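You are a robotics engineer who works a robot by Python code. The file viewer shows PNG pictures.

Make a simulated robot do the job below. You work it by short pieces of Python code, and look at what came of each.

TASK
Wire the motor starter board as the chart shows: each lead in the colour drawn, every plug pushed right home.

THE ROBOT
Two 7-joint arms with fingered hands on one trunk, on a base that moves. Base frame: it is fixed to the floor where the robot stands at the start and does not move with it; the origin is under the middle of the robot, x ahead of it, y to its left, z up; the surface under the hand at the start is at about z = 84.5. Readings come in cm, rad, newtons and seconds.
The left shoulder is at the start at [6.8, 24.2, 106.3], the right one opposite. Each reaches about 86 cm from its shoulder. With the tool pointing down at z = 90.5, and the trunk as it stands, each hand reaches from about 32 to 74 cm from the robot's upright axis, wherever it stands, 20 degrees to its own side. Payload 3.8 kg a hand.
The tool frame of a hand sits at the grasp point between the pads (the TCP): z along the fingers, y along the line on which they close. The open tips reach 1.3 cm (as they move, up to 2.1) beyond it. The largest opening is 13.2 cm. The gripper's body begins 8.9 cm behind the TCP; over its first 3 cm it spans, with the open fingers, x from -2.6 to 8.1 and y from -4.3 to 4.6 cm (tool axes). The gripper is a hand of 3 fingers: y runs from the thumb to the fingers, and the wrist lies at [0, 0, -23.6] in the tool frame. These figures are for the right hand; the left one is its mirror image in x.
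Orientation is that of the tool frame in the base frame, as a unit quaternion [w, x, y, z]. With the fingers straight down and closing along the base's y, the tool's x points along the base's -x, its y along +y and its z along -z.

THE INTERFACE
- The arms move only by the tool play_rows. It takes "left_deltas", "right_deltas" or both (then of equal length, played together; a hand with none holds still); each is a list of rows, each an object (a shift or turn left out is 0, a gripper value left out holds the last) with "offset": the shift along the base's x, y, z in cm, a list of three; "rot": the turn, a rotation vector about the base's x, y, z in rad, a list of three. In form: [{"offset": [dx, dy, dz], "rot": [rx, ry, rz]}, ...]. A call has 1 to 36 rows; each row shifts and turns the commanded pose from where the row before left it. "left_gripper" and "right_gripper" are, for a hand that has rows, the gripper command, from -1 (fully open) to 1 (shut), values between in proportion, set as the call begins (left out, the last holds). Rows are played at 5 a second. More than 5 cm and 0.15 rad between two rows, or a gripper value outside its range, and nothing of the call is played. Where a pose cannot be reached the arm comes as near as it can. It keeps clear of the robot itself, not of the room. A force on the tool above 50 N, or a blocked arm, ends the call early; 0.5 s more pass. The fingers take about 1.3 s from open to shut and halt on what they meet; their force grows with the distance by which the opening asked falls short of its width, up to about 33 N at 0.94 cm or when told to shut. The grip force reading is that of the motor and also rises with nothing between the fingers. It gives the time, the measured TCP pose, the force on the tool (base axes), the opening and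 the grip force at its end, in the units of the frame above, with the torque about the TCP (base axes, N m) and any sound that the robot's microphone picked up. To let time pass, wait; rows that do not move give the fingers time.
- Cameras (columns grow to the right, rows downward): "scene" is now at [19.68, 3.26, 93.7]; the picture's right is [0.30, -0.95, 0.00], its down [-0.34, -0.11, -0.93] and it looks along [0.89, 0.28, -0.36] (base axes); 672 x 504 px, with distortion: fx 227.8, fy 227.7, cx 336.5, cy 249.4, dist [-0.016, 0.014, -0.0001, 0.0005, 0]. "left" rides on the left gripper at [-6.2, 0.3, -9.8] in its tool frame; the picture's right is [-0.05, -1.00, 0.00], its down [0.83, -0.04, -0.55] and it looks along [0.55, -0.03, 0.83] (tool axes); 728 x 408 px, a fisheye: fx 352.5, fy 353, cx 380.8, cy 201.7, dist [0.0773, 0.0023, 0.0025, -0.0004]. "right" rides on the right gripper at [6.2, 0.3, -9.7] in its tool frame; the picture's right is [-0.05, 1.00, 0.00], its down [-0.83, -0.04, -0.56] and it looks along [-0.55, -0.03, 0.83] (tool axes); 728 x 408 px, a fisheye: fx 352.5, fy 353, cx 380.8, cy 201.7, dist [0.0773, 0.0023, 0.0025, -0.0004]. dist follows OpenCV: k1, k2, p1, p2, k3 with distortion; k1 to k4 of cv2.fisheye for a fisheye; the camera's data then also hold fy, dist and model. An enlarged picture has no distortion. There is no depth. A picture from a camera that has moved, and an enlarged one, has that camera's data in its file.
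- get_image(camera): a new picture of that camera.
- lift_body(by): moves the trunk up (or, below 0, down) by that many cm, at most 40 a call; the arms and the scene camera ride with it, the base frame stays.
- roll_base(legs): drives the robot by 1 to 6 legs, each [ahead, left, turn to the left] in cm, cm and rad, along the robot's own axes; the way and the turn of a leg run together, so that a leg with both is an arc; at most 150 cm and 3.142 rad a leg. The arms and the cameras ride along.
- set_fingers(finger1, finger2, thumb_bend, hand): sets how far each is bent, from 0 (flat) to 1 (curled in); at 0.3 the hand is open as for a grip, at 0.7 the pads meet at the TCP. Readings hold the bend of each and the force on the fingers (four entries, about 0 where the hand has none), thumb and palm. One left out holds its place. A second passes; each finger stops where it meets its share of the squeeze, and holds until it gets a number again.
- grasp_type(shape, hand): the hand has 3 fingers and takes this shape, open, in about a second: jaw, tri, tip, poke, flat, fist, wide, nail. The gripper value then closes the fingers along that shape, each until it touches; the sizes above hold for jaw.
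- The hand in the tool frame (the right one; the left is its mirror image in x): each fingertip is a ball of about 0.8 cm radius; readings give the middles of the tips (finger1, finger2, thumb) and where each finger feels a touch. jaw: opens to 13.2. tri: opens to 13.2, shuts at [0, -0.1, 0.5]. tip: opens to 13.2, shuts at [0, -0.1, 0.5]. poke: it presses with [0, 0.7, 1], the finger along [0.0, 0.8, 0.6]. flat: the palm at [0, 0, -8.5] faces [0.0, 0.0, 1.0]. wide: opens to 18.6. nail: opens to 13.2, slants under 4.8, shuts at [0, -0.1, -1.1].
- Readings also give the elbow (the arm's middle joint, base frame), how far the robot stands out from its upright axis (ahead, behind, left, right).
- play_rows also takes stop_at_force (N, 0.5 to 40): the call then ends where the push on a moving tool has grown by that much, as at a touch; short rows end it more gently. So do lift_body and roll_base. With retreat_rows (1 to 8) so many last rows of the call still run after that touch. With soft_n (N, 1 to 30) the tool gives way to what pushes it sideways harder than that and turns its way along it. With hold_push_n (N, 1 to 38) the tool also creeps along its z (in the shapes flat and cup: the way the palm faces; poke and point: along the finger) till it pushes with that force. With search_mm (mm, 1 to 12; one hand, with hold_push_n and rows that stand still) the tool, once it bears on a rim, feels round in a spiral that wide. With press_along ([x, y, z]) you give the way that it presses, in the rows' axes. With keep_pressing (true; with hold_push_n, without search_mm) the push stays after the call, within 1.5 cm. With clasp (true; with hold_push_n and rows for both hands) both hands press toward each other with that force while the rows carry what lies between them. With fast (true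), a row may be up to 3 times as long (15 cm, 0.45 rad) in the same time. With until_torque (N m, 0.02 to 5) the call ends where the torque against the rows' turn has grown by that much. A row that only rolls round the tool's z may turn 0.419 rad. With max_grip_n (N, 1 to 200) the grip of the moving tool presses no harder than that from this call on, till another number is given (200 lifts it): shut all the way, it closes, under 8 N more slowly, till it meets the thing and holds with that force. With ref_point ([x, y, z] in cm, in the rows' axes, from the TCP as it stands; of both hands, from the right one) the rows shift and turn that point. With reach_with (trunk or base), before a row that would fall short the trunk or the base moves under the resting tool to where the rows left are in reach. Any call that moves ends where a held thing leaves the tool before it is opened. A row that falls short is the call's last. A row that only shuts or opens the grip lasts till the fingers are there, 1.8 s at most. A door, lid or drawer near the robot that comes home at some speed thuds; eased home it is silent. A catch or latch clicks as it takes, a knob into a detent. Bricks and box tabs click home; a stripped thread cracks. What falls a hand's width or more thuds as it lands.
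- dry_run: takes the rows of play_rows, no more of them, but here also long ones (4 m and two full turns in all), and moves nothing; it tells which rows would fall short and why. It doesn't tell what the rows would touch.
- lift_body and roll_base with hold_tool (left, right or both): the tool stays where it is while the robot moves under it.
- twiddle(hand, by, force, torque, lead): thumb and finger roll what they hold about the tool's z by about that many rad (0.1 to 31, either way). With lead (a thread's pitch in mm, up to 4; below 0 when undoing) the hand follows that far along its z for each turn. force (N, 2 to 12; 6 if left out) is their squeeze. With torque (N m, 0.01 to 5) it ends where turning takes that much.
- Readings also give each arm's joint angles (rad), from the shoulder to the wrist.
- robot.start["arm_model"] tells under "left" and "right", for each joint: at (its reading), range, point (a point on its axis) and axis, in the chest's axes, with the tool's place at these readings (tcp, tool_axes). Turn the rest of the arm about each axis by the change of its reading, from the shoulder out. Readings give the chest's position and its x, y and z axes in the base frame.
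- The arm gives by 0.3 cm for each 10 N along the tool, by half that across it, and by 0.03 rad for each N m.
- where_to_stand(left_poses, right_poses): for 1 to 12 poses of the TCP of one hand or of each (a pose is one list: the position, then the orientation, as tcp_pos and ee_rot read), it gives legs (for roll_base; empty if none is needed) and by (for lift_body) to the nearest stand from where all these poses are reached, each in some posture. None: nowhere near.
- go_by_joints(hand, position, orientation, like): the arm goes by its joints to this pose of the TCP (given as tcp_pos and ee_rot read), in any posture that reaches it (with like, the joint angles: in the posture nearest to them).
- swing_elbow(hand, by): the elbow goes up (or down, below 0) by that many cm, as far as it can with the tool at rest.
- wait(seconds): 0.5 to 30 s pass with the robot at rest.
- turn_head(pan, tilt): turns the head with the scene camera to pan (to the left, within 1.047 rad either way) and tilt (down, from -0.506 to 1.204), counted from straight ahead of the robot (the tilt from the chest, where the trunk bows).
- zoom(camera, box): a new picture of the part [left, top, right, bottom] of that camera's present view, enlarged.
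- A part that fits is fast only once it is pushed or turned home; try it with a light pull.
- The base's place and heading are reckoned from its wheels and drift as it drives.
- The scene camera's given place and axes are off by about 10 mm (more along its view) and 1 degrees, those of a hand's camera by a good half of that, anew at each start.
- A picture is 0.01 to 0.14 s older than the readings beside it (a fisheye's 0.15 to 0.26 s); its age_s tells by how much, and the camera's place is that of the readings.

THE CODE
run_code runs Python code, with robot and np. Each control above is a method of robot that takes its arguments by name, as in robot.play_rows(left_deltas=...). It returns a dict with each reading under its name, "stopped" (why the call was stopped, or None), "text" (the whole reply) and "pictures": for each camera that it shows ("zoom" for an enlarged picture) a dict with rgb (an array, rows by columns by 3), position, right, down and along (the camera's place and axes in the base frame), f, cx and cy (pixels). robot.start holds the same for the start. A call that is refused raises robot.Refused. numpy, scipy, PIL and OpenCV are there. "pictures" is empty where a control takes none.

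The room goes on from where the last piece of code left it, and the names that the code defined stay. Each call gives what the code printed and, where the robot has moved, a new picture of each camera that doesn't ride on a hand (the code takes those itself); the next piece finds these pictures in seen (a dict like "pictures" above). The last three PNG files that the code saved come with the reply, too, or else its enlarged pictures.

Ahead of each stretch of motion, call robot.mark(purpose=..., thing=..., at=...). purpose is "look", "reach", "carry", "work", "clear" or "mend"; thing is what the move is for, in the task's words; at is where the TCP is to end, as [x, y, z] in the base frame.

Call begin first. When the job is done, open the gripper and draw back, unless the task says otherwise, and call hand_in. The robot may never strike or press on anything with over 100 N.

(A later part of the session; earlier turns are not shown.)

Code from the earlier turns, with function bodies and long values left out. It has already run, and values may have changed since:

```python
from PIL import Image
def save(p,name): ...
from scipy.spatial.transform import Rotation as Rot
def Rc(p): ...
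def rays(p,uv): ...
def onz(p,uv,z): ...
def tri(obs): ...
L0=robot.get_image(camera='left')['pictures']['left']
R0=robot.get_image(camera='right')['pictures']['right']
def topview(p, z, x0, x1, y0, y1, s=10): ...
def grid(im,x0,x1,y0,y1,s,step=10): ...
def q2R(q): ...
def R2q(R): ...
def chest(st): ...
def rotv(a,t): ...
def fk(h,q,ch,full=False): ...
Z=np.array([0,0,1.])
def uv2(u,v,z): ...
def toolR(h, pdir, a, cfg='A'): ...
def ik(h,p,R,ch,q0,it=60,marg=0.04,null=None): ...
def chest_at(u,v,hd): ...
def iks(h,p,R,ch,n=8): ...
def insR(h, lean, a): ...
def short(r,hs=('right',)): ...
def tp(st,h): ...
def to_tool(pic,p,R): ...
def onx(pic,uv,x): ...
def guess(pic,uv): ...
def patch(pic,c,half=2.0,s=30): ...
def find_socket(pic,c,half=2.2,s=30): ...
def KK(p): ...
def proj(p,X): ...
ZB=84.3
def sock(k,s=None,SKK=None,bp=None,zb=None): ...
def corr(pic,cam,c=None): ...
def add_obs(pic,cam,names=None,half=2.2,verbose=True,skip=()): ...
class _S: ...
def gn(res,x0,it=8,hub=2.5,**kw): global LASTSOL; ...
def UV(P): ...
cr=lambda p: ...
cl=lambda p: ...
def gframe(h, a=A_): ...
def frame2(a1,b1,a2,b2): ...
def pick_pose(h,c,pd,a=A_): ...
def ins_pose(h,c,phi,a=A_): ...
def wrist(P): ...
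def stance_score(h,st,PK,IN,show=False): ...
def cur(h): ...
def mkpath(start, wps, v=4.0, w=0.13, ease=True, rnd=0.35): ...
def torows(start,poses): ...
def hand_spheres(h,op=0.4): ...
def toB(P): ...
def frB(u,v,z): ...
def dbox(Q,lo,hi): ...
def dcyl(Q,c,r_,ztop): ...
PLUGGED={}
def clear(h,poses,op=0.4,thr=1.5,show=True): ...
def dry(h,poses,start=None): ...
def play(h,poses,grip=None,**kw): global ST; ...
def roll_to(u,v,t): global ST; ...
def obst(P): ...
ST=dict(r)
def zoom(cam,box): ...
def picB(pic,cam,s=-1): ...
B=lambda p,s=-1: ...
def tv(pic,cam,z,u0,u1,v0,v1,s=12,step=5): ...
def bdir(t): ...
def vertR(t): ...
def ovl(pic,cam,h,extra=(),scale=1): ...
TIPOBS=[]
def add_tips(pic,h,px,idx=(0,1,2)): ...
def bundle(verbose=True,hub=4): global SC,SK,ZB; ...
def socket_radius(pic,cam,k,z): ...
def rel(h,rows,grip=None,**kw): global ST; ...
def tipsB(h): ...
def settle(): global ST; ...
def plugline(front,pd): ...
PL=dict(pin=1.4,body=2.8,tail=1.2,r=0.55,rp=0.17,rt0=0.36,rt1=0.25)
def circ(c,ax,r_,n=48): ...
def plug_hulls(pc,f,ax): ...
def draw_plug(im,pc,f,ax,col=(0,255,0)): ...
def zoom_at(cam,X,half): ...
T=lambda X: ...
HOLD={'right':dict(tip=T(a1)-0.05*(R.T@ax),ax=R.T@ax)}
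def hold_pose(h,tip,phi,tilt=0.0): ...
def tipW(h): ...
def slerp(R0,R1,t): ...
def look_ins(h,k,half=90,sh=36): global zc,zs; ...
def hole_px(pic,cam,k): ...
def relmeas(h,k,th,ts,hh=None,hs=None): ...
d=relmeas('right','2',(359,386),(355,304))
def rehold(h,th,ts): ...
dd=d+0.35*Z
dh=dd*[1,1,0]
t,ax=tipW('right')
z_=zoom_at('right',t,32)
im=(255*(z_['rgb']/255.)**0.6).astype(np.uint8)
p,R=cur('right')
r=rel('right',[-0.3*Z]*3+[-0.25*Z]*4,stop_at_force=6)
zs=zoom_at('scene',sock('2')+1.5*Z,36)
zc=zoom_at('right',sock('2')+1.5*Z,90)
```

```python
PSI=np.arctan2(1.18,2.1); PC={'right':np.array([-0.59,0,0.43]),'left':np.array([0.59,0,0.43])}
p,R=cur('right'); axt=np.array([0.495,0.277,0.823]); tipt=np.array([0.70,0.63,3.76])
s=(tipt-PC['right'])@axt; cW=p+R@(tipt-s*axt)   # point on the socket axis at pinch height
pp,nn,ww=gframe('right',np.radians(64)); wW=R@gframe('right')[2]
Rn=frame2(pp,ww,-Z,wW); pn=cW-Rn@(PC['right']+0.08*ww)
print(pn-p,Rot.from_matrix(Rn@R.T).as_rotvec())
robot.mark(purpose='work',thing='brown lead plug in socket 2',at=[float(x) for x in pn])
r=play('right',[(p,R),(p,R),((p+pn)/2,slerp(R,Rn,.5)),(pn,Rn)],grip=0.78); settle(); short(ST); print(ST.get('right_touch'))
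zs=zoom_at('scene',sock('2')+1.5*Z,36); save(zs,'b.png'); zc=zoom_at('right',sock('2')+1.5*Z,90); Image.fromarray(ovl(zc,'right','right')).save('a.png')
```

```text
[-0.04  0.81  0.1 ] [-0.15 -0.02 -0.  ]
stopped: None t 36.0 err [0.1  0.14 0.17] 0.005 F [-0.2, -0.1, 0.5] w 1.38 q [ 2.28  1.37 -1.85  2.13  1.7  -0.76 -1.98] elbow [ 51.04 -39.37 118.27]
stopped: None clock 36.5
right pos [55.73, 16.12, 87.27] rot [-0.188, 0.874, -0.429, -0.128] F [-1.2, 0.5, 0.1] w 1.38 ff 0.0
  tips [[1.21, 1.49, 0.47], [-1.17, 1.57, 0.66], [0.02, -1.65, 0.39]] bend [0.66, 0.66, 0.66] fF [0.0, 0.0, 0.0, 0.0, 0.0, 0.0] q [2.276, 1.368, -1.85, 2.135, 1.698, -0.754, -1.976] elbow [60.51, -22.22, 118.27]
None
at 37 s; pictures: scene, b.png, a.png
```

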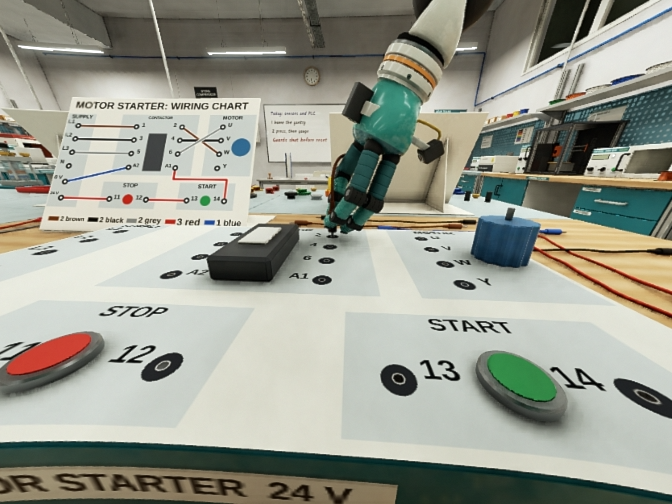

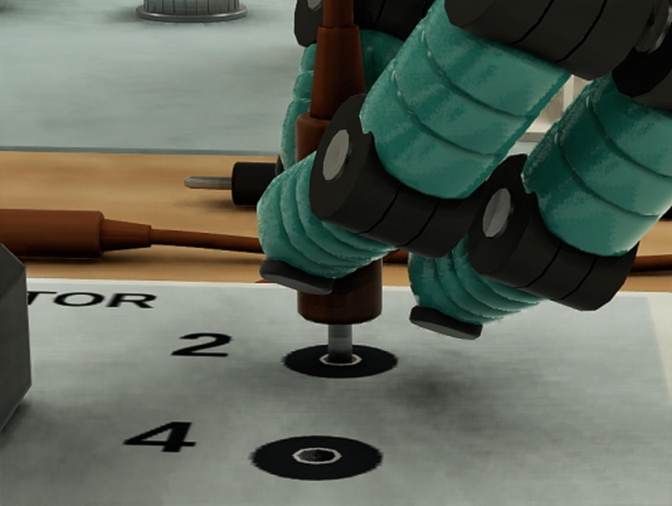

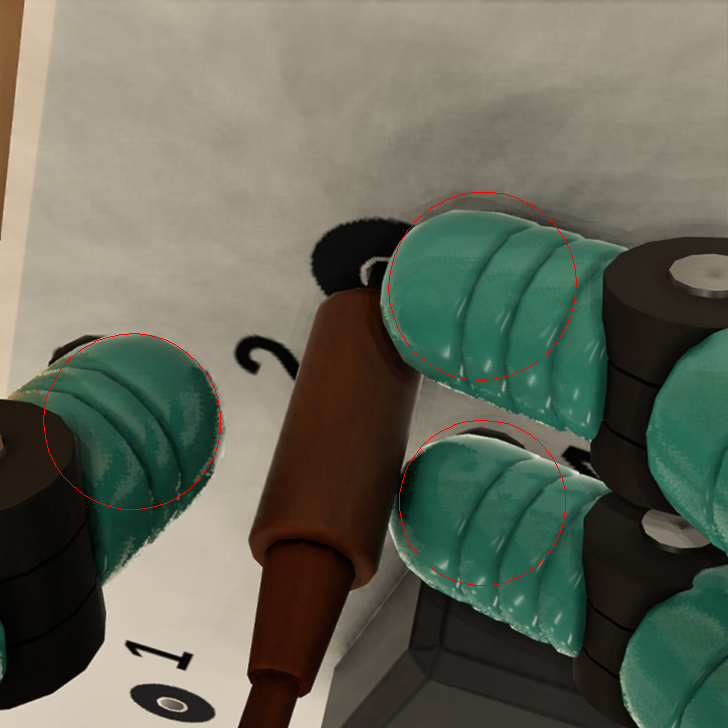

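```python
MOUNT={}
for h,pic in (('right',R0),('left',L0)):
    p_,R_=tp(robot.start,h); T_=to_tool({k:v for k,v in pic.items() if k!='rgb'},p_,R_); print(h,T_['position'],np.round(Rc(T_).T,4).tolist())
    MOUNT[h]=(np.array([6.2 if h=='right' else -6.2,0.32,-9.74]),Rot.from_matrix(Rc(T_)).as_matrix())
def camT(pic,h):
    d=dict(pic); d['position']=MOUNT[h][0]; d['right'],d['down'],d['along']=MOUNT[h][1].T; return corr(d,h)
def camW(pic,h):
    p,R=cur(h); d=camT(pic,h); d['position']=p+R@d['position']
    for k in ('right','down','along'): d[k]=R@d[k]
    return d
p,R=cur('right')
for nm,pc in (('pic',corr(zc,'right')),('tcp',camW(zc,'right'))):
    print(nm,toB(onz(pc,[(383,273)],ZB)),toB(onz(pc,[(173,704)],ZB)),toB(onz(pc,[(313,558)],ZB+3.28)))
hw=onz(camW(zc,'right'),[(383,273)],ZB)[0]; c_=R.T@(hw+Z*((p+R@PC['right'])[2]-ZB)-p)-PC['right']; print('offset p,n,w',c_@pp,c_@nn,c_@ww,'height',(p+R@PC['right'])[2]-ZB)
print(toB(p+R@PC['right']))
```

```text
right [ 6.18  0.34 -9.7 ] [[-0.0534, 0.9985, -0.0021], [-0.8302, -0.0455, -0.5555], [-0.555, -0.0278, 0.8315]]
left [-6.35  0.32 -9.67] [[-0.0507, -0.9987, 0.0023], [0.8317, -0.0434, -0.5536], [0.553, -0.0262, 0.8328]]
pic [[56.97  0.23 84.53]] [[56.86 13.42 84.53]] [[56.91  0.57 87.81]]
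tcp [[56.9   0.18 84.53]] [[56.8  13.21 84.53]] [[56.86  0.47 87.81]]
offset p,n,w -0.0007273954405491777 0.22753138103383272 0.04692408155495997 height 2.5833976885074463
[[57.13  0.19 87.11]]
at 37 s; pictures: none, as the robot has not moved
```

```python
r=rel('right',[0.2*(R@nn)+0.05*Z,np.zeros(3)],grip=1.0,max_grip_n=30); short(r); print(r.get('right_touch'))
settle(); short(ST); print(ST.get('right_touch'))
zs=zoom_at('scene',sock('2')+1.5*Z,36); save(zs,'b.png'); zc=zoom_at('right',sock('2')+1.5*Z,90); Image.fromarray(ovl(zc,'right','right')).save('a.png')
```

```text
stopped: None t 37.4 posB [56.92 -0.51 87.27] F [-0.7, -0.1, -0.2] w 0.4 ff 0.1 fF [1.2, 0.8, 0.0, 0.0, 0.8, 0.0]
stopped: None clock 37.4
right pos [55.35, 15.99, 87.27] rot [-0.187, 0.874, -0.429, -0.127] F [-0.7, -0.1, -0.2] w 0.4 ff 0.1
  tips [[1.19, 0.75, 0.5], [-1.23, 1.09, 0.57], [0.05, -1.34, 0.42]] bend [0.7, 0.68, 0.68] fF [1.2, 0.8, 0.0, 0.0, 0.8, 0.0] q [2.279, 1.37, -1.85, 2.143, 1.691, -0.756, -1.962] elbow [60.51, -22.22, 118.27]
[[0.77, 0.46, 1.55], [-0.64, 0.65, 0.52], [-0.29, -0.45, 0.37]]
stopped: None clock 37.9
right pos [55.38, 16.01, 87.27] rot [-0.187, 0.874, -0.429, -0.127] F [1.6, 0.4, 1.4] w 0.3 ff 15.8
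  tips [[1.13, 0.0, 0.29], [-1.21, 1.1, 0.51], [0.0, -1.03, 0.26]] bend [0.73, 0.68, 0.68] fF [0.0, 5.4, 0.0, 0.1, 7.7, 0.0] q [2.279, 1.368, -1.848, 2.143, 1.691, -0.756, -1.962] elbow [60.51, -22.22, 118.27]
[None, [-0.81, 0.69, 0.41], [-0.06, -0.43, 0.35]]
at 38 s; pictures: scene, b.png, a.png
```

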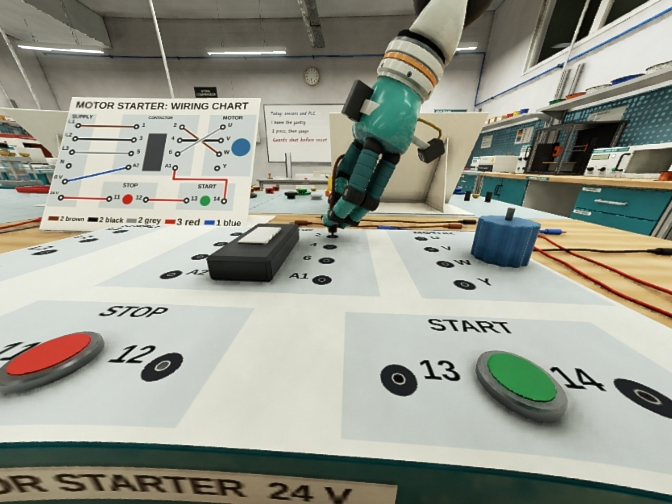

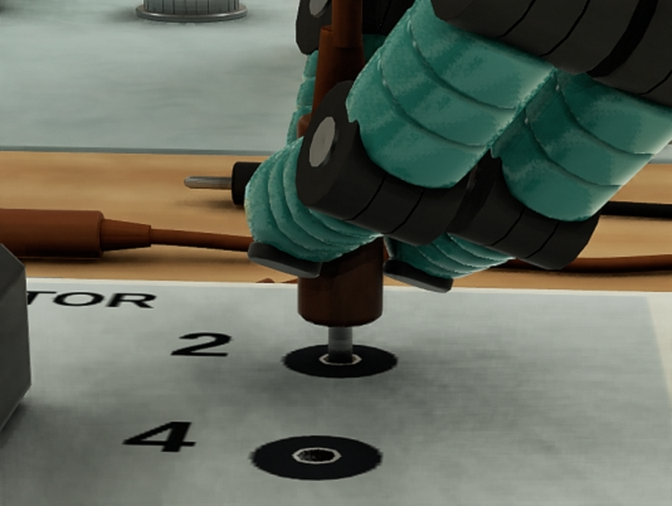

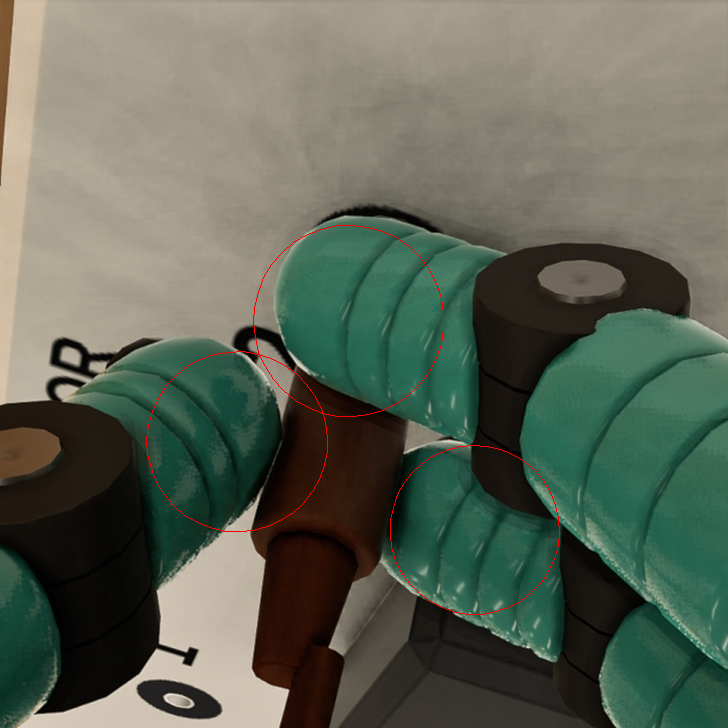

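```python
settle(); short(ST); print(ST.get('right_touch'))
zs=zoom_at('scene',sock('2')+5*Z,70); save(zs,'b.png'); zc=zoom_at('right',sock('2')+2.5*Z,110); Image.fromarray(ovl(zc,'right','right')).save('a.png')
save(robot.get_image(camera='right')['pictures']['right'],'c.png')
```

```text
stopped: None clock 38.4
right pos [55.38, 16.03, 87.28] rot [-0.188, 0.874, -0.429, -0.128] F [0.5, 0.9, 0.2] w 0.22 ff 12.8
  tips [[1.18, -0.22, 0.2], [-1.21, 1.1, 0.51], [-0.08, -0.91, 0.29]] bend [0.74, 0.68, 0.69] fF [0.0, 8.3, 0.0, 0.1, 12.0, 0.1] q [2.278, 1.368, -1.848, 2.143, 1.691, -0.754, -1.962] elbow [60.51, -22.22, 118.27]
[None, [-0.83, 0.74, 0.38], [-0.02, -0.31, 0.3]]
at 38 s; pictures: scene, b.png, a.png, c.png
```

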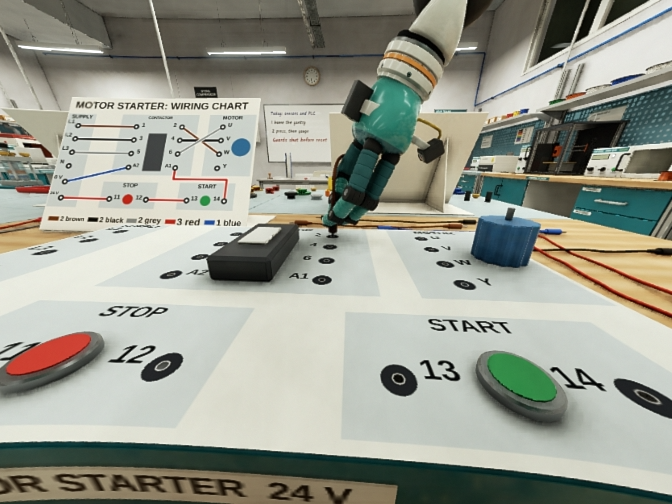

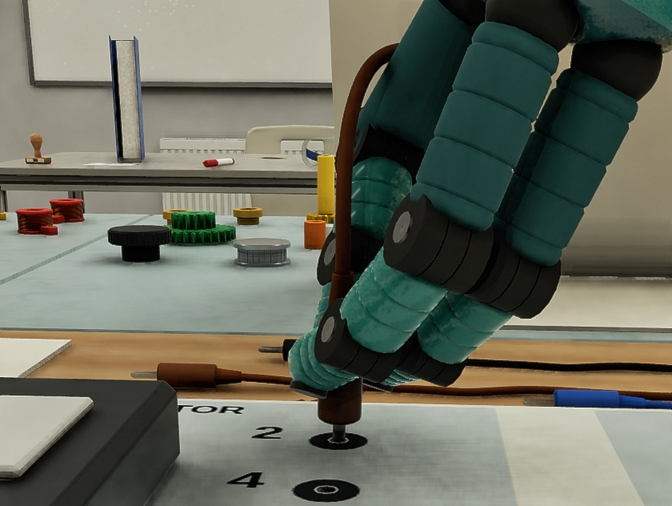

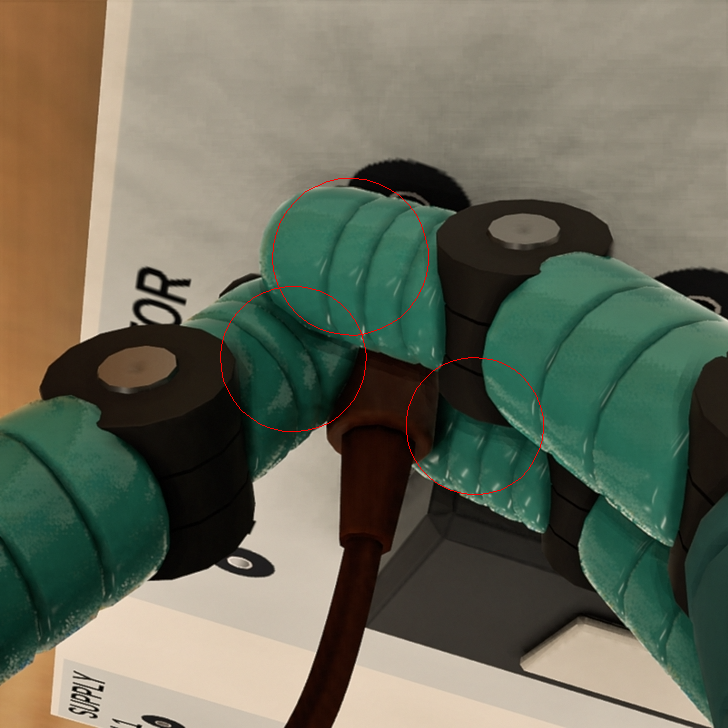

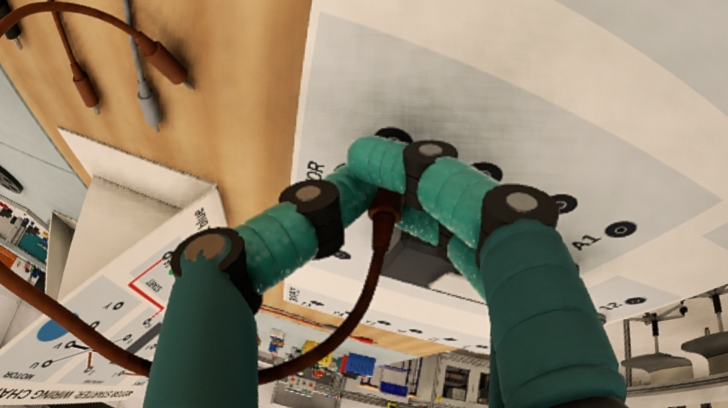

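```python
r=rel('right',[-0.2*Z]*5,stop_at_force=16); print(r['text'].split('head pan')[1]); short(r); print(r.get('right_touch'))
zs=zoom_at('scene',sock('2')+1.5*Z,36); save(zs,'b.png'); zc=zoom_at('right',sock('2')+2.5*Z,110); save(zc,'a.png')
```

```text
stopped: None t 39.8 posB [57.16 -0.12 86.86] F [2.2, 0.0, 11.8] w 0.35 ff 29.7 fF [0.0, 18.8, 0.0, 0.0, 30.8, 0.0]
, tilt: [-0.298, 0.36]
stopped: None clock 39.8
right pos [55.47, 16.43, 86.86] rot [-0.194, 0.872, -0.429, -0.13] F [2.2, 0.0, 11.8] w 0.35 ff 29.7
  tips [[1.19, -0.42, 0.06], [-1.21, 1.03, 0.48], [0.01, -0.68, 0.16]] bend [0.75, 0.69, 0.69] fF [0.0, 18.8, 0.0, 0.0, 30.8, 0.0] q [2.264, 1.363, -1.848, 2.138, 1.672, -0.738, -1.957] elbow [60.8, -22.3, 118.12]
[None, [-0.81, 0.76, 0.42], [-0.05, -0.33, 0.06]]
at 40 s; pictures: scene, b.png, a.png
```

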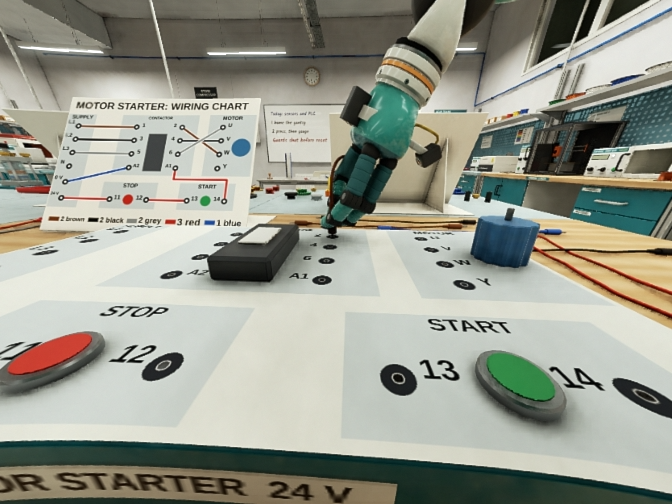

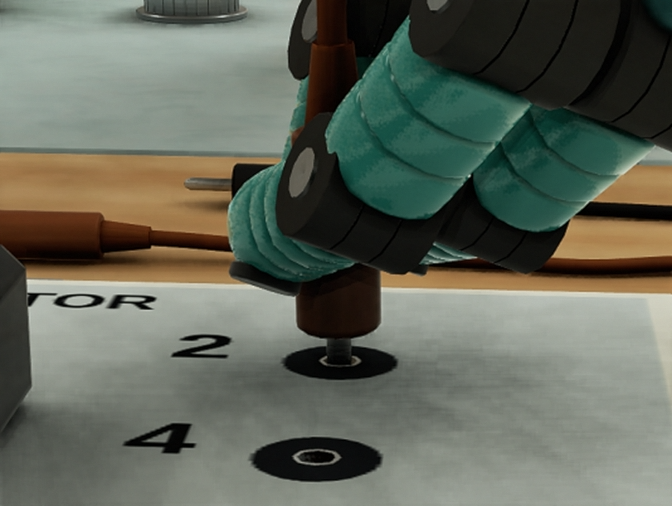

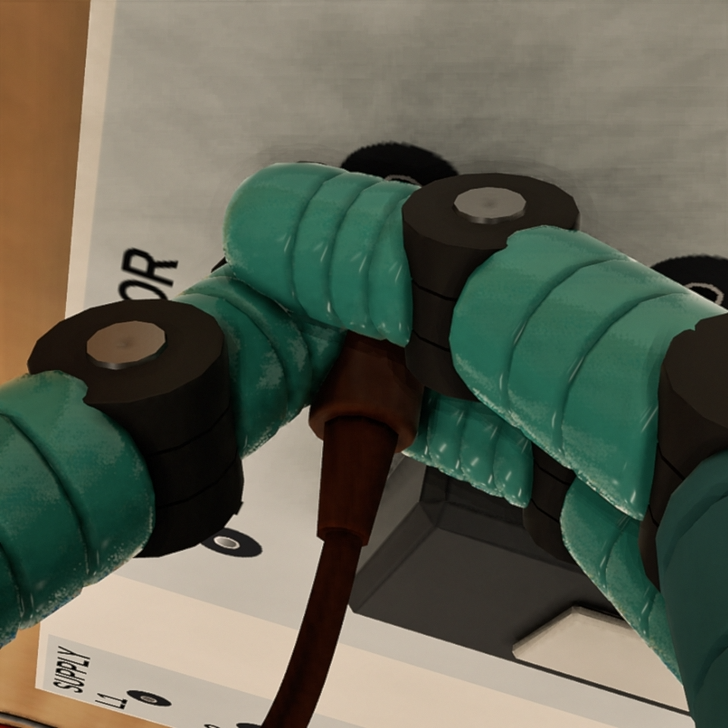

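```python
r=rel('right',[-0.2*Z]*4,stop_at_force=14); print(r['text'].split('head pan')[1]); short(r); print(r.get('right_touch'))
zs=zoom_at('scene',sock('2')+1.5*Z,36); save(zs,'b.png')
```

```text
stopped: None t 40.9 posB [57.27 -0.25 86.27] F [1.5, 0.3, 17.0] w 0.36 ff 30.4 fF [0.0, 21.0, 0.0, 0.0, 32.6, 0.0]
, tilt: [-0.298, 0.36]
heard: snap
stopped: None clock 40.9
right pos [55.61, 16.34, 86.27] rot [-0.194, 0.873, -0.427, -0.13] F [1.5, 0.3, 17.0] w 0.36 ff 30.4
  tips [[1.19, -0.42, 0.06], [-1.21, 1.03, 0.48], [-0.01, -0.73, 0.14]] bend [0.75, 0.69, 0.69] fF [0.0, 21.0, 0.0, 0.0, 32.6, 0.0] q [2.248, 1.36, -1.85, 2.136, 1.656, -0.724, -1.955] elbow [60.57, -21.96, 117.72]
[None, [-0.84, 0.63, 0.32], [0.05, -0.25, 0.06]]
at 41 s; pictures: scene, b.png
```

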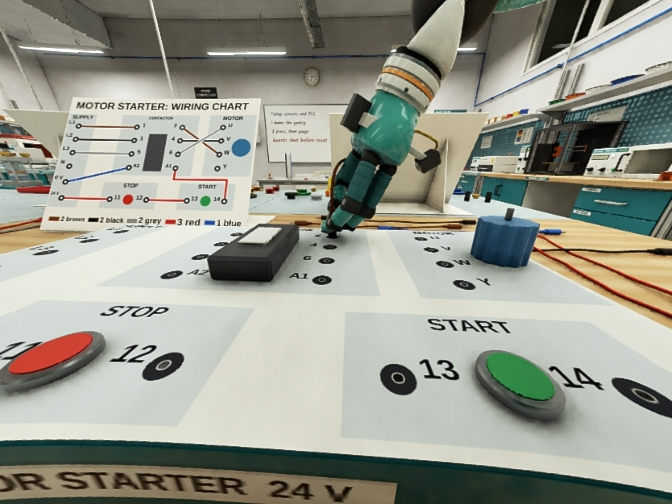

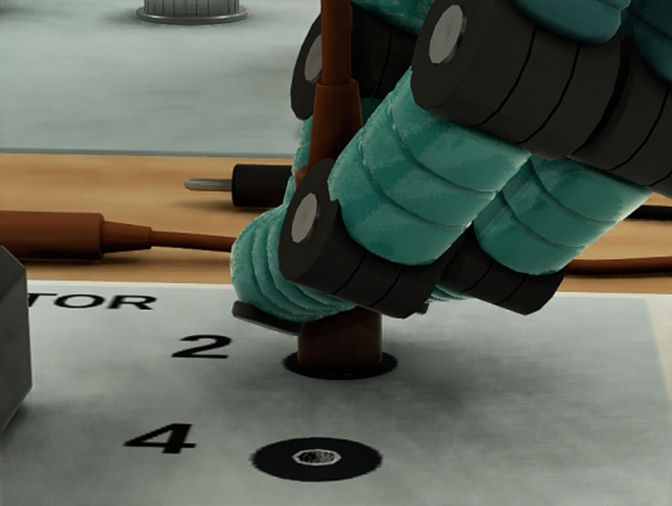

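```python
r=rel('right',[0.5*Z,0.35*Z,0.15*Z,0*Z,0*Z]); print(r['text'].split('head pan')[1]); short(r); print(r.get('right_touch'))
zs=zoom_at('scene',sock('2')+1.5*Z,36); save(zs,'b.png')
```

```text
stopped: None t 42.0 posB [57.14 -0.33 86.39] F [2.2, 3.4, 0.7] w 0.32 ff 29.8 fF [0.0, 18.5, 0.1, 0.0, 29.6, 0.1]
, tilt: [-0.3, 0.36]
stopped: None clock 42.0
right pos [55.51, 16.23, 86.39] rot [-0.187, 0.873, -0.432, -0.131] F [2.2, 3.4, 0.7] w 0.32 ff 29.8
  tips [[1.19, -0.42, 0.06], [-1.21, 1.03, 0.48], [0.01, -0.78, 0.24]] bend [0.75, 0.69, 0.69] fF [0.0, 18.5, 0.1, 0.0, 29.6, 0.1] q [2.251, 1.358, -1.843, 2.131, 1.679, -0.745, -1.96] elbow [60.9, -22.19, 117.74]
[None, [-0.83, 0.73, 0.42], [0.09, -0.35, 0.09]]
at 42 s; pictures: scene, b.png
```

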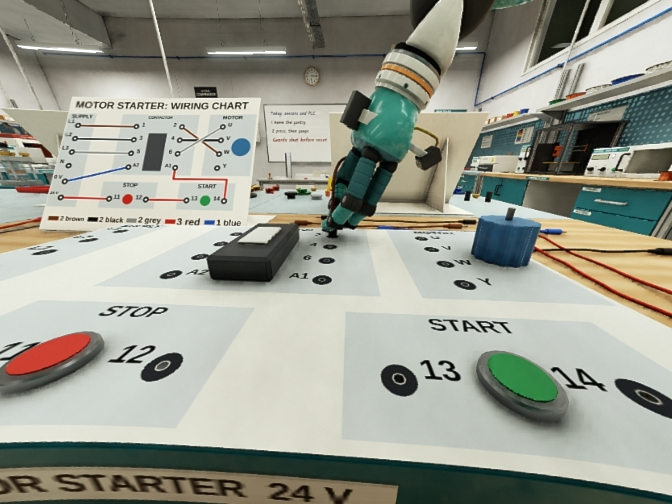

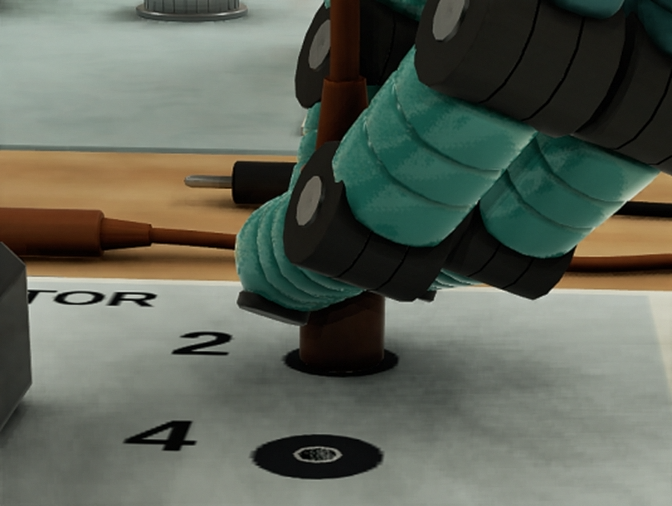

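```python
r=rel('right',[0.22*Z,0*Z,0*Z]); print(r['text'].split('head pan')[1])
zs=zoom_at('scene',sock('2')+1.5*Z,36); save(zs,'b.png')
Rr=robot.get_image(camera='right')['pictures']['right']
zc=zoom('right',[20,0,260,170]); save(zc,'a.png')
```

```text
stopped: None t 42.7 posB [57.12 -0.33 86.39] F [3.0, 4.7, 0.4] w 0.32 ff 30.0 fF [0.0, 17.8, 0.1, 0.0, 29.9, 0.0]
, tilt: [-0.298, 0.36]
at 43 s; pictures: scene, b.png, a.png
```

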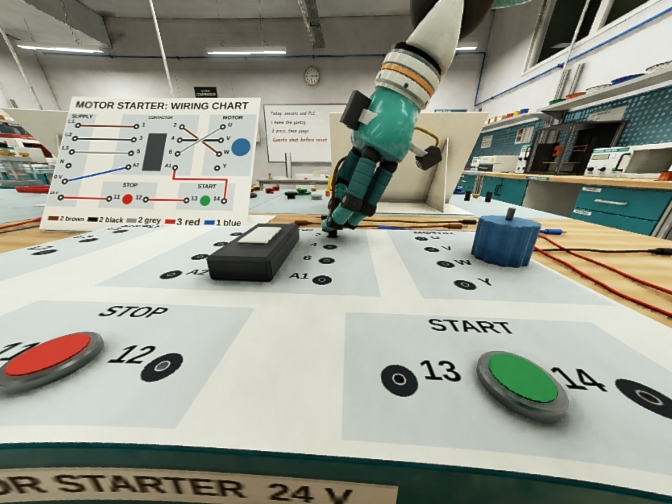

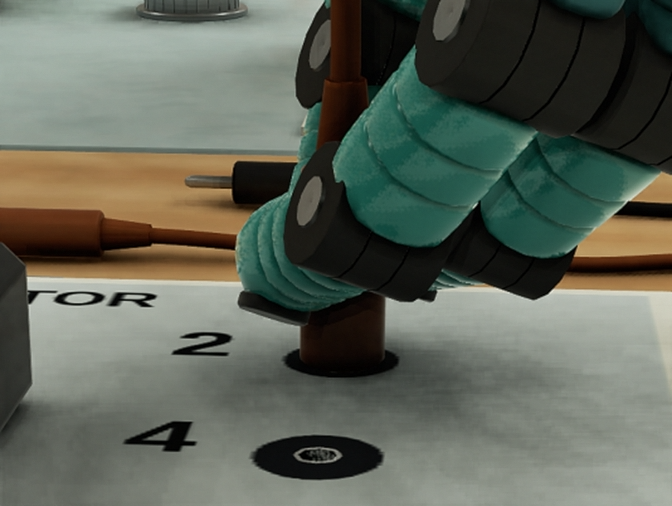

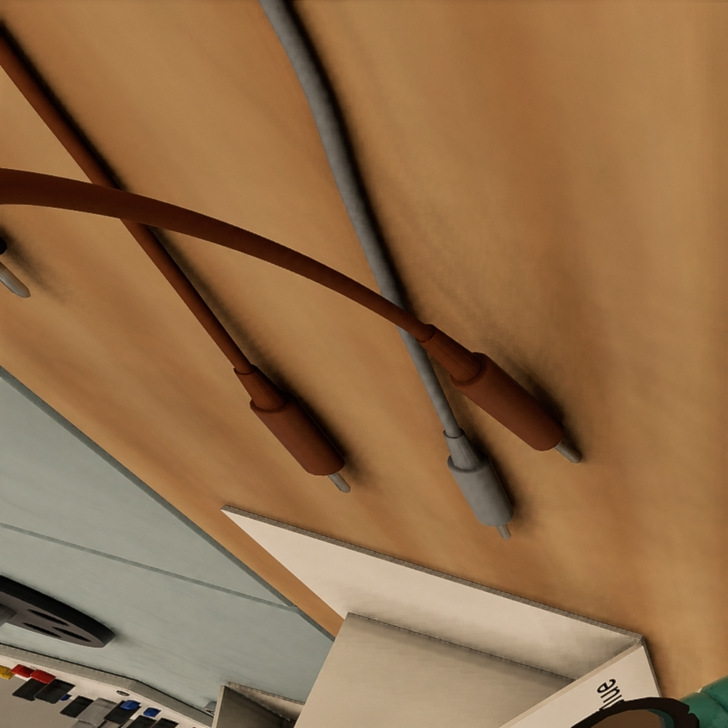

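```python
r=rel('right',[0.25*Z]*3,stop_at_force=3.5); print(r['text'].split('head pan')[1])
zs=zoom_at('scene',sock('2')+1.5*Z,36); save(zs,'b.png')
pc=camW(zc,'right')
for z in (80.55,80.2): print(toB(onz(pc,[(580,461),(468,368),(425,333)],z)))
print('grey',toB(onz(pc,[(507,537),(464,461)],80.55)),'brn1',toB(onz(pc,[(349,490),(267,402)],80.55)))
```

```text
stopped: stopped in row 3 (right hand): the force on the tool changed by as much as was asked; the commanded pose now lies on the row's line, as far along as the tool got t 43.9 posB [57.15 -0.39 86.47] F [2.2, 2.7, -0.1] w 0.27 ff 30.1 fF [0.0, 16.7, 0.0, 0.0, 27.5, 0.0]
, tilt: [-0.298, 0.36]
stopped in row 3 (right hand): the force on the tool changed by as much as was asked; the commanded pose now lies on the row's line, as far along as the tool got
[[68.6   5.37 80.55]
 [71.09  3.05 80.55]
 [71.9   2.32 80.55]]
[[68.89  5.8  80.2 ]
 [71.45  3.42 80.2 ]
 [72.28  2.68 80.2 ]]
grey [[72.92 11.34 80.55]
 [72.93  7.35 80.55]] brn1 [[78.9  11.58 80.55]
 [79.28  7.67 80.55]]
at 44 s; pictures: scene, b.png
```

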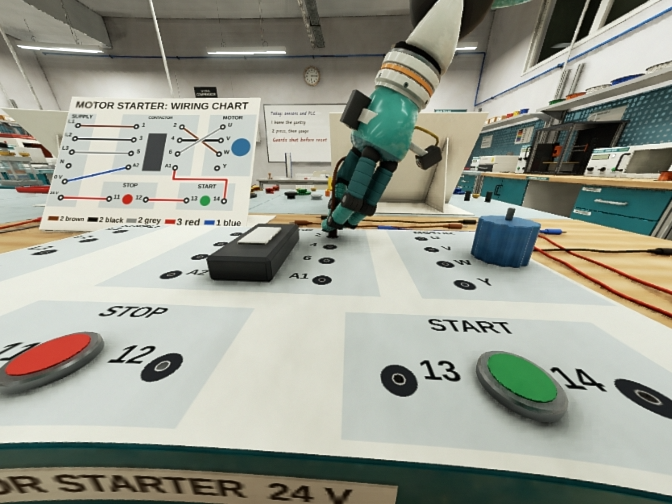

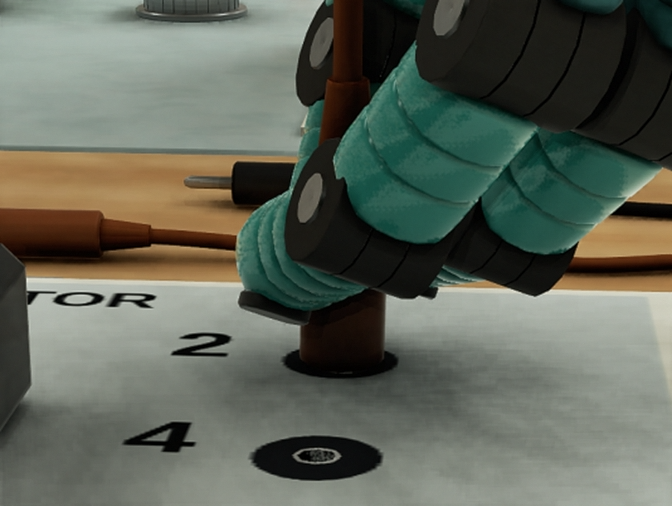

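```python
PLUGGED['2']='brown'
p,R=cur('right'); wW=R@ww; wW[2]=0; wW/=np.linalg.norm(wW)
pe=frB(56,-8,95)
robot.mark(purpose='clear',thing='brown lead plug in socket 2',at=[float(x) for x in pe])
poses=[(p,R),(p,R)]+mkpath((p,R),[(p+2.5*wW+1.5*Z,R),(pe,R)],v=3)
r=play('right',poses,grip=0.78); settle()
Rr=robot.get_image(camera='right')['pictures']['right']; save(Rr,'a.png')
zs=zoom('scene',[250,120,450,270]); save(zs,'b.png')
```

```text
stopped: None t 46.6 err [ 0.04 -0.24  0.23] 0.006 F [-0.8, 0.0, 0.1] w 1.42 q [ 2.36  1.68 -1.71  2.22  1.94 -1.   -2.19] elbow [ 44.72 -47.21 118.75]
at 47 s; pictures: scene, a.png, b.png
```

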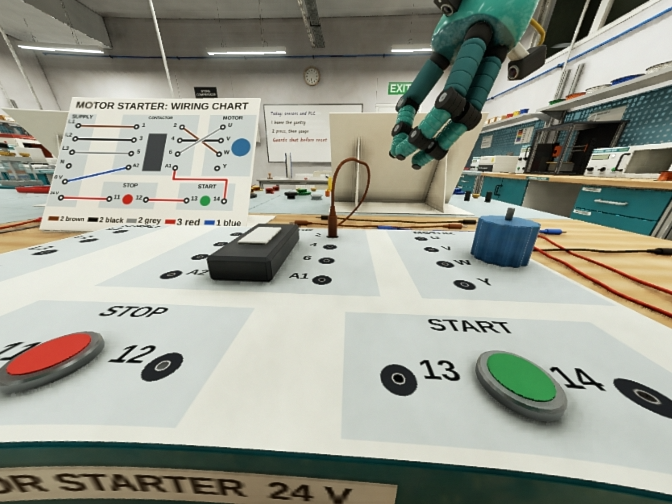

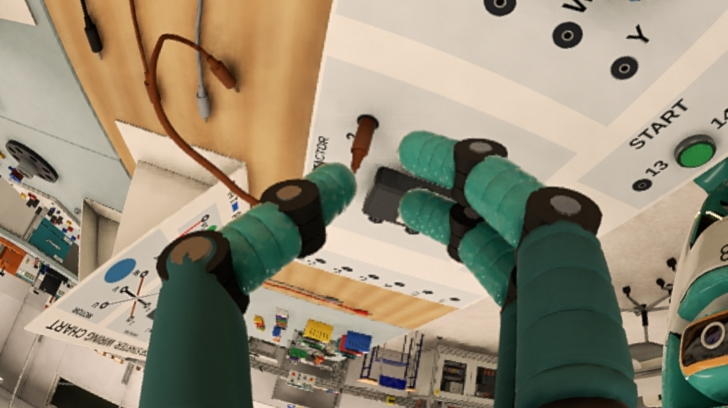

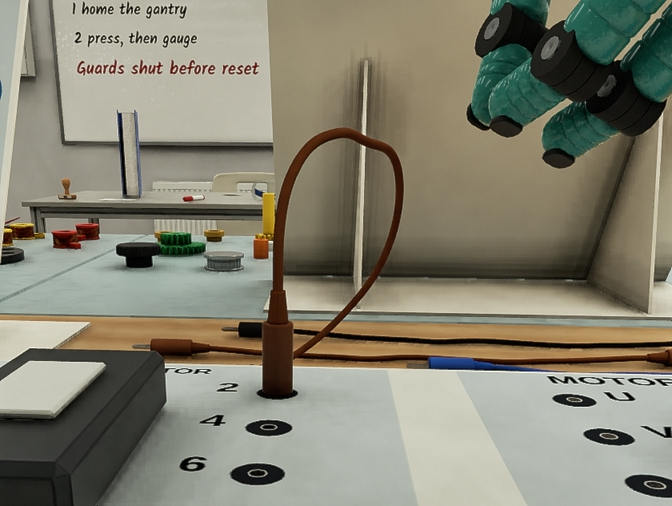

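```python
zc_old=camW(zc,'right') if False else corr(zc,'right')
zn=zoom('right',[110,0,290,180]); save(zn,'a.png')
zw=zoom('right',[90,0,400,260]); save(zw,'b.png')
```

```text
at 47 s; pictures: a.png, b.png
```

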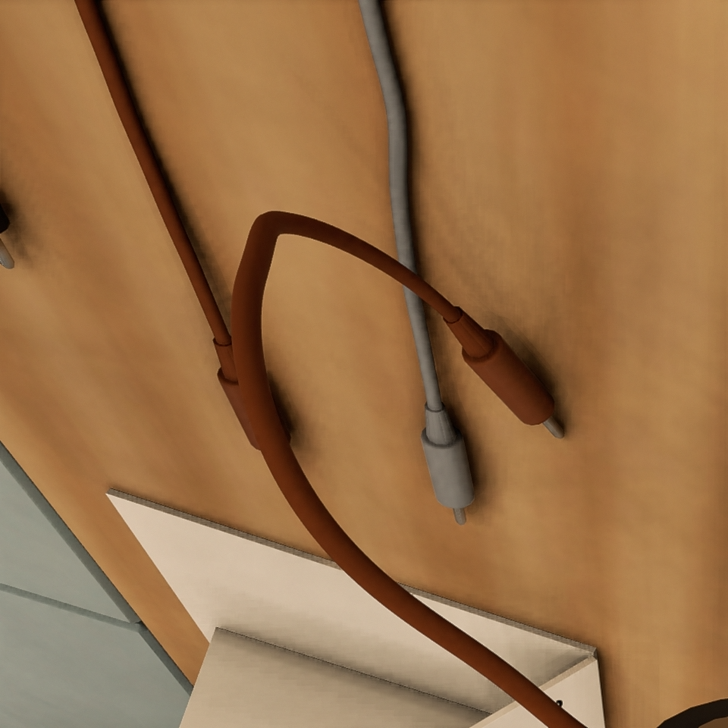

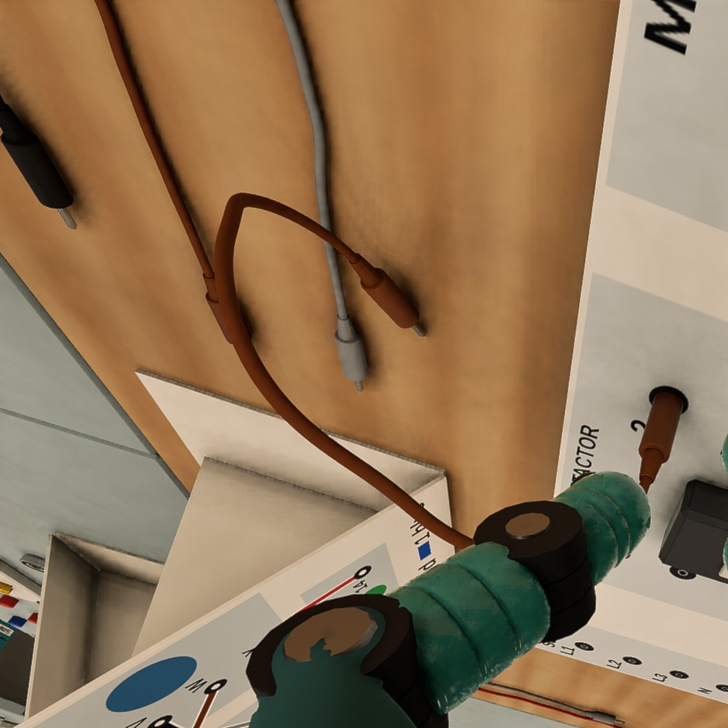

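```python
from scipy.interpolate import splprep,splev
def dense(px,n=300):
    px=np.array(px,float); tck,_=splprep(px.T,s=0,k=min(3,len(px)-1)); return np.array(splev(np.linspace(0,1,n),tck)).T
def match(pa,pxa,pb,pxb):
    D=dense(pxb); rb=rays(pb,D); out=[]
    for u in pxa:
        ra=rays(pa,u)[0]; nrm=np.cross(ra,pb['position']-pa['position']); nrm/=np.linalg.norm(nrm); e=rb@nrm
        idx=np.nonzero(e[:-1]*e[1:]<=0)[0]; out.append([toB(tri([(pa,u),(pb,D[i])])[0])[0].round(1).tolist() for i in idx])
    return out
pn_=camW(zn,'right'); ps=corr(zs,'scene')
for o in match(pn_,[(456,313),(420,287),(380,260),(330,232),(275,222),(255,260),(246,320),(256,400),(285,480),(340,555),(420,615),(500,672),(560,715)],ps,[(277,290),(280,220),(292,170),(315,140),(345,133),(380,146),(397,175),(396,220),(380,262),(355,300),(325,335),(297,355)]): print(o)
print('tip',toB(onz(pn_,[(562,435)],80.25)),'rear',[toB(onz(pn_,[(481,345)],z)) for z in (81,81.5,82)])
X=tri([(zc_old,(468,368)),(pn_,(481,345))]);print(toB(X[0]),X[1]); X=tri([(zc_old,(580,461)),(pn_,(562,435))]);print(toB(X[0]),X[1])
```

```text
[[67.5, -3.3, 86.3]]
[[68.6, -3.0, 85.6]]
[[69.8, -2.7, 85.0], [71.8, -0.2, 82.2]]
[[71.0, -2.6, 84.7], [73.1, -0.2, 81.9]]
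[[71.0, -3.6, 86.0]]
[[69.7, -4.7, 88.3]]
[[68.6, -5.2, 90.1]]
[[72.7, 1.1, 86.5], [67.6, -5.2, 91.6]]
[[70.9, 0.9, 88.5], [66.7, -4.9, 92.6]]
[[68.9, 0.7, 90.0], [65.7, -4.4, 93.3]]
[[66.6, 0.5, 91.0], [64.4, -4.0, 93.6]]
[[64.6, 0.2, 91.8], [63.1, -3.5, 93.9]]
[[63.0, -0.1, 92.5], [62.1, -3.0, 94.0]]
tip [[68.84  5.79 80.25]] rear [array([[70.43,  2.6 , 81.  ]]), array([[70.11,  2.11, 81.5 ]]), array([[69.79,  1.61, 82.  ]])]
[[69.27  0.79 82.83]] [0.01, 0.01]
[[67.89  3.77 82.03]] [0.04, 0.04]
at 47 s; pictures: none, as the robot has not moved
```

```python
def dirB(az,el=0.0): return np.cos(el)*bdir(az)+np.sin(el)*Z
def pick2(h,c,ax,a,roll=0.0):
    p,n,w=gframe(h,a); R=rotv(ax,roll)@frame2(p,w,ax,Z); return c-R@PC[h],R
CORD=np.array([frB(*x) for x in [(57,0,88.5),(57.5,-.3,91.5),(60,-2,94),(63,-3.5,94),(65.7,-4.4,93.3),(67.6,-5.2,91.6),(69.7,-4.7,88.3),(71,-3.6,86),(71.5,-1.5,83.5)]])
def cord_clear(h,poses,pts,op=0.4):
    C,r_,nm=hand_spheres(h,op); D=np.array(splev(np.linspace(0,1,60),splprep(pts.T,s=0,k=min(3,len(pts)-1))[0])).T; out=[]
    for p,R in poses:
        d=np.linalg.norm((p+C@R.T)[:,None]-D[None],axis=2).min(1)-r_; out.append((round(float(d.min()),1),nm[d.argmin()]))
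    print('cord',out)
ax=dirB(np.radians(111),-np.radians(16)); tip=frB(68.85,5.8,80.18); c=tip-(1.38+2.05)*ax; print(toB(c))
Pk=pick2('right',c,ax,np.radians(50)); p,R=cur('right')
def yawpath(R0,R1,t,sign):
    # turn the long or short way round about the vertical, blending the lean
    d=np.arctan2(R1[1,0],R1[0,0])-np.arctan2(R0[1,0],R0[0,0]); d=(d*sign)%(2*np.pi)*sign
    return rotv(Z,d*t)@slerp(R0,rotv(Z,-d)@R1,t)
far=np.cross(ax,Z); far/=np.linalg.norm(far)
poses=mkpath((p,R),[(frB(66,-14,94),yawpath(R,Pk[1],.35,-1)),(frB(75,-6,89),yawpath(R,Pk[1],.75,-1)),(Pk[0]+3*far+3.5*Z,Pk[1]),(Pk[0]+1.8*Z,Pk[1])],v=4)
clear('right',poses+[Pk],thr=3); cord_clear('right',poses+[Pk],CORD); print(len(poses),dry('right',poses+[Pk]))
```

```text
[[70.03  2.72 81.13]]
clear {'table': (0.25, 'thumb', 24)}
cord [(5.4, 'thumb'), (5.6, 'thumb'), (6.0, 'thumb'), (6.3, 'f2'), (6.3, 'f2'), (6.3, 'f2'), (6.2, 'f2'), (5.6, 'f2'), (4.8, 'f2'), (3.9, 'f2'), (3.0, 'f2'), (2.6, 'f2'), (2.1, 'f1'), (2.0, 'f1'), (2.1, 'f1'), (2.4, 'f1'), (2.7, 'f1'), (2.9, 'thumb'), (1.7, 'thumb'), (1.2, 'thumb'), (0.3, 'thumb'), (0.6, 'thumb'), (0.5, 'thumb'), (-0.3, 'thumb'), (-1.1, 'palm')]
24 every row is in reach
right fingertips at the last pose, as now bent (base frame): [[65.9, 24.9, 82.3], [67.9, 24.3, 81.2], [65.6, 21.9, 81.0]]
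at 47 s; pictures: scene
```

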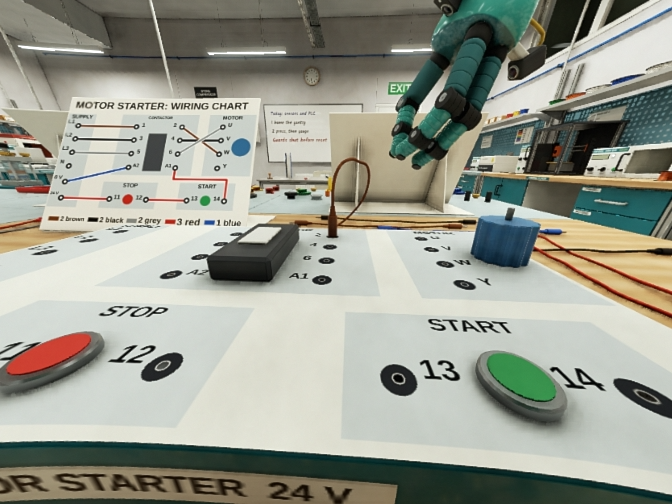

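```python
robot.mark(purpose='reach',thing='brown lead, second plug',at=[float(x) for x in Pk[0]])
r=play('right',poses); settle()
def look_pick(h,f,ax,half=100,sh=45,scene=True):
    global zc,zs
    zc=zoom_at(h,f-1.0*ax,half); im=draw_plug(zc['rgb'].copy(),camW(zc,h),f,ax); Image.fromarray(im).save('a.png')
    print('hand px tip,rear,tail',proj(camW(zc,h),[f+PL['pin']*ax,f-PL['body']*ax,f-(PL['body']+PL['tail'])*ax]).ravel())
    if scene:
        zs=zoom_at('scene',f+3*Z,sh); Image.fromarray(draw_plug(zs['rgb'].copy(),corr(zs,'scene'),f,ax)).save('b.png')
f=tip-1.38*ax; look_pick('right',f,ax,sh=70)
```

```text
stopped: None t 52.4 err [-0.24  0.18 -0.05] 0.005 F [-0.6, -0.5, -0.5] w 1.41 q [ 2.    1.06 -1.7   1.26  2.42 -1.01 -0.2 ] elbow [ 55.57 -31.3  111.2 ]
hand px tip,rear,tail [425.75 227.69 322.67 528.97 289.25 626.66]
at 53 s; pictures: scene, a.png, b.png
```

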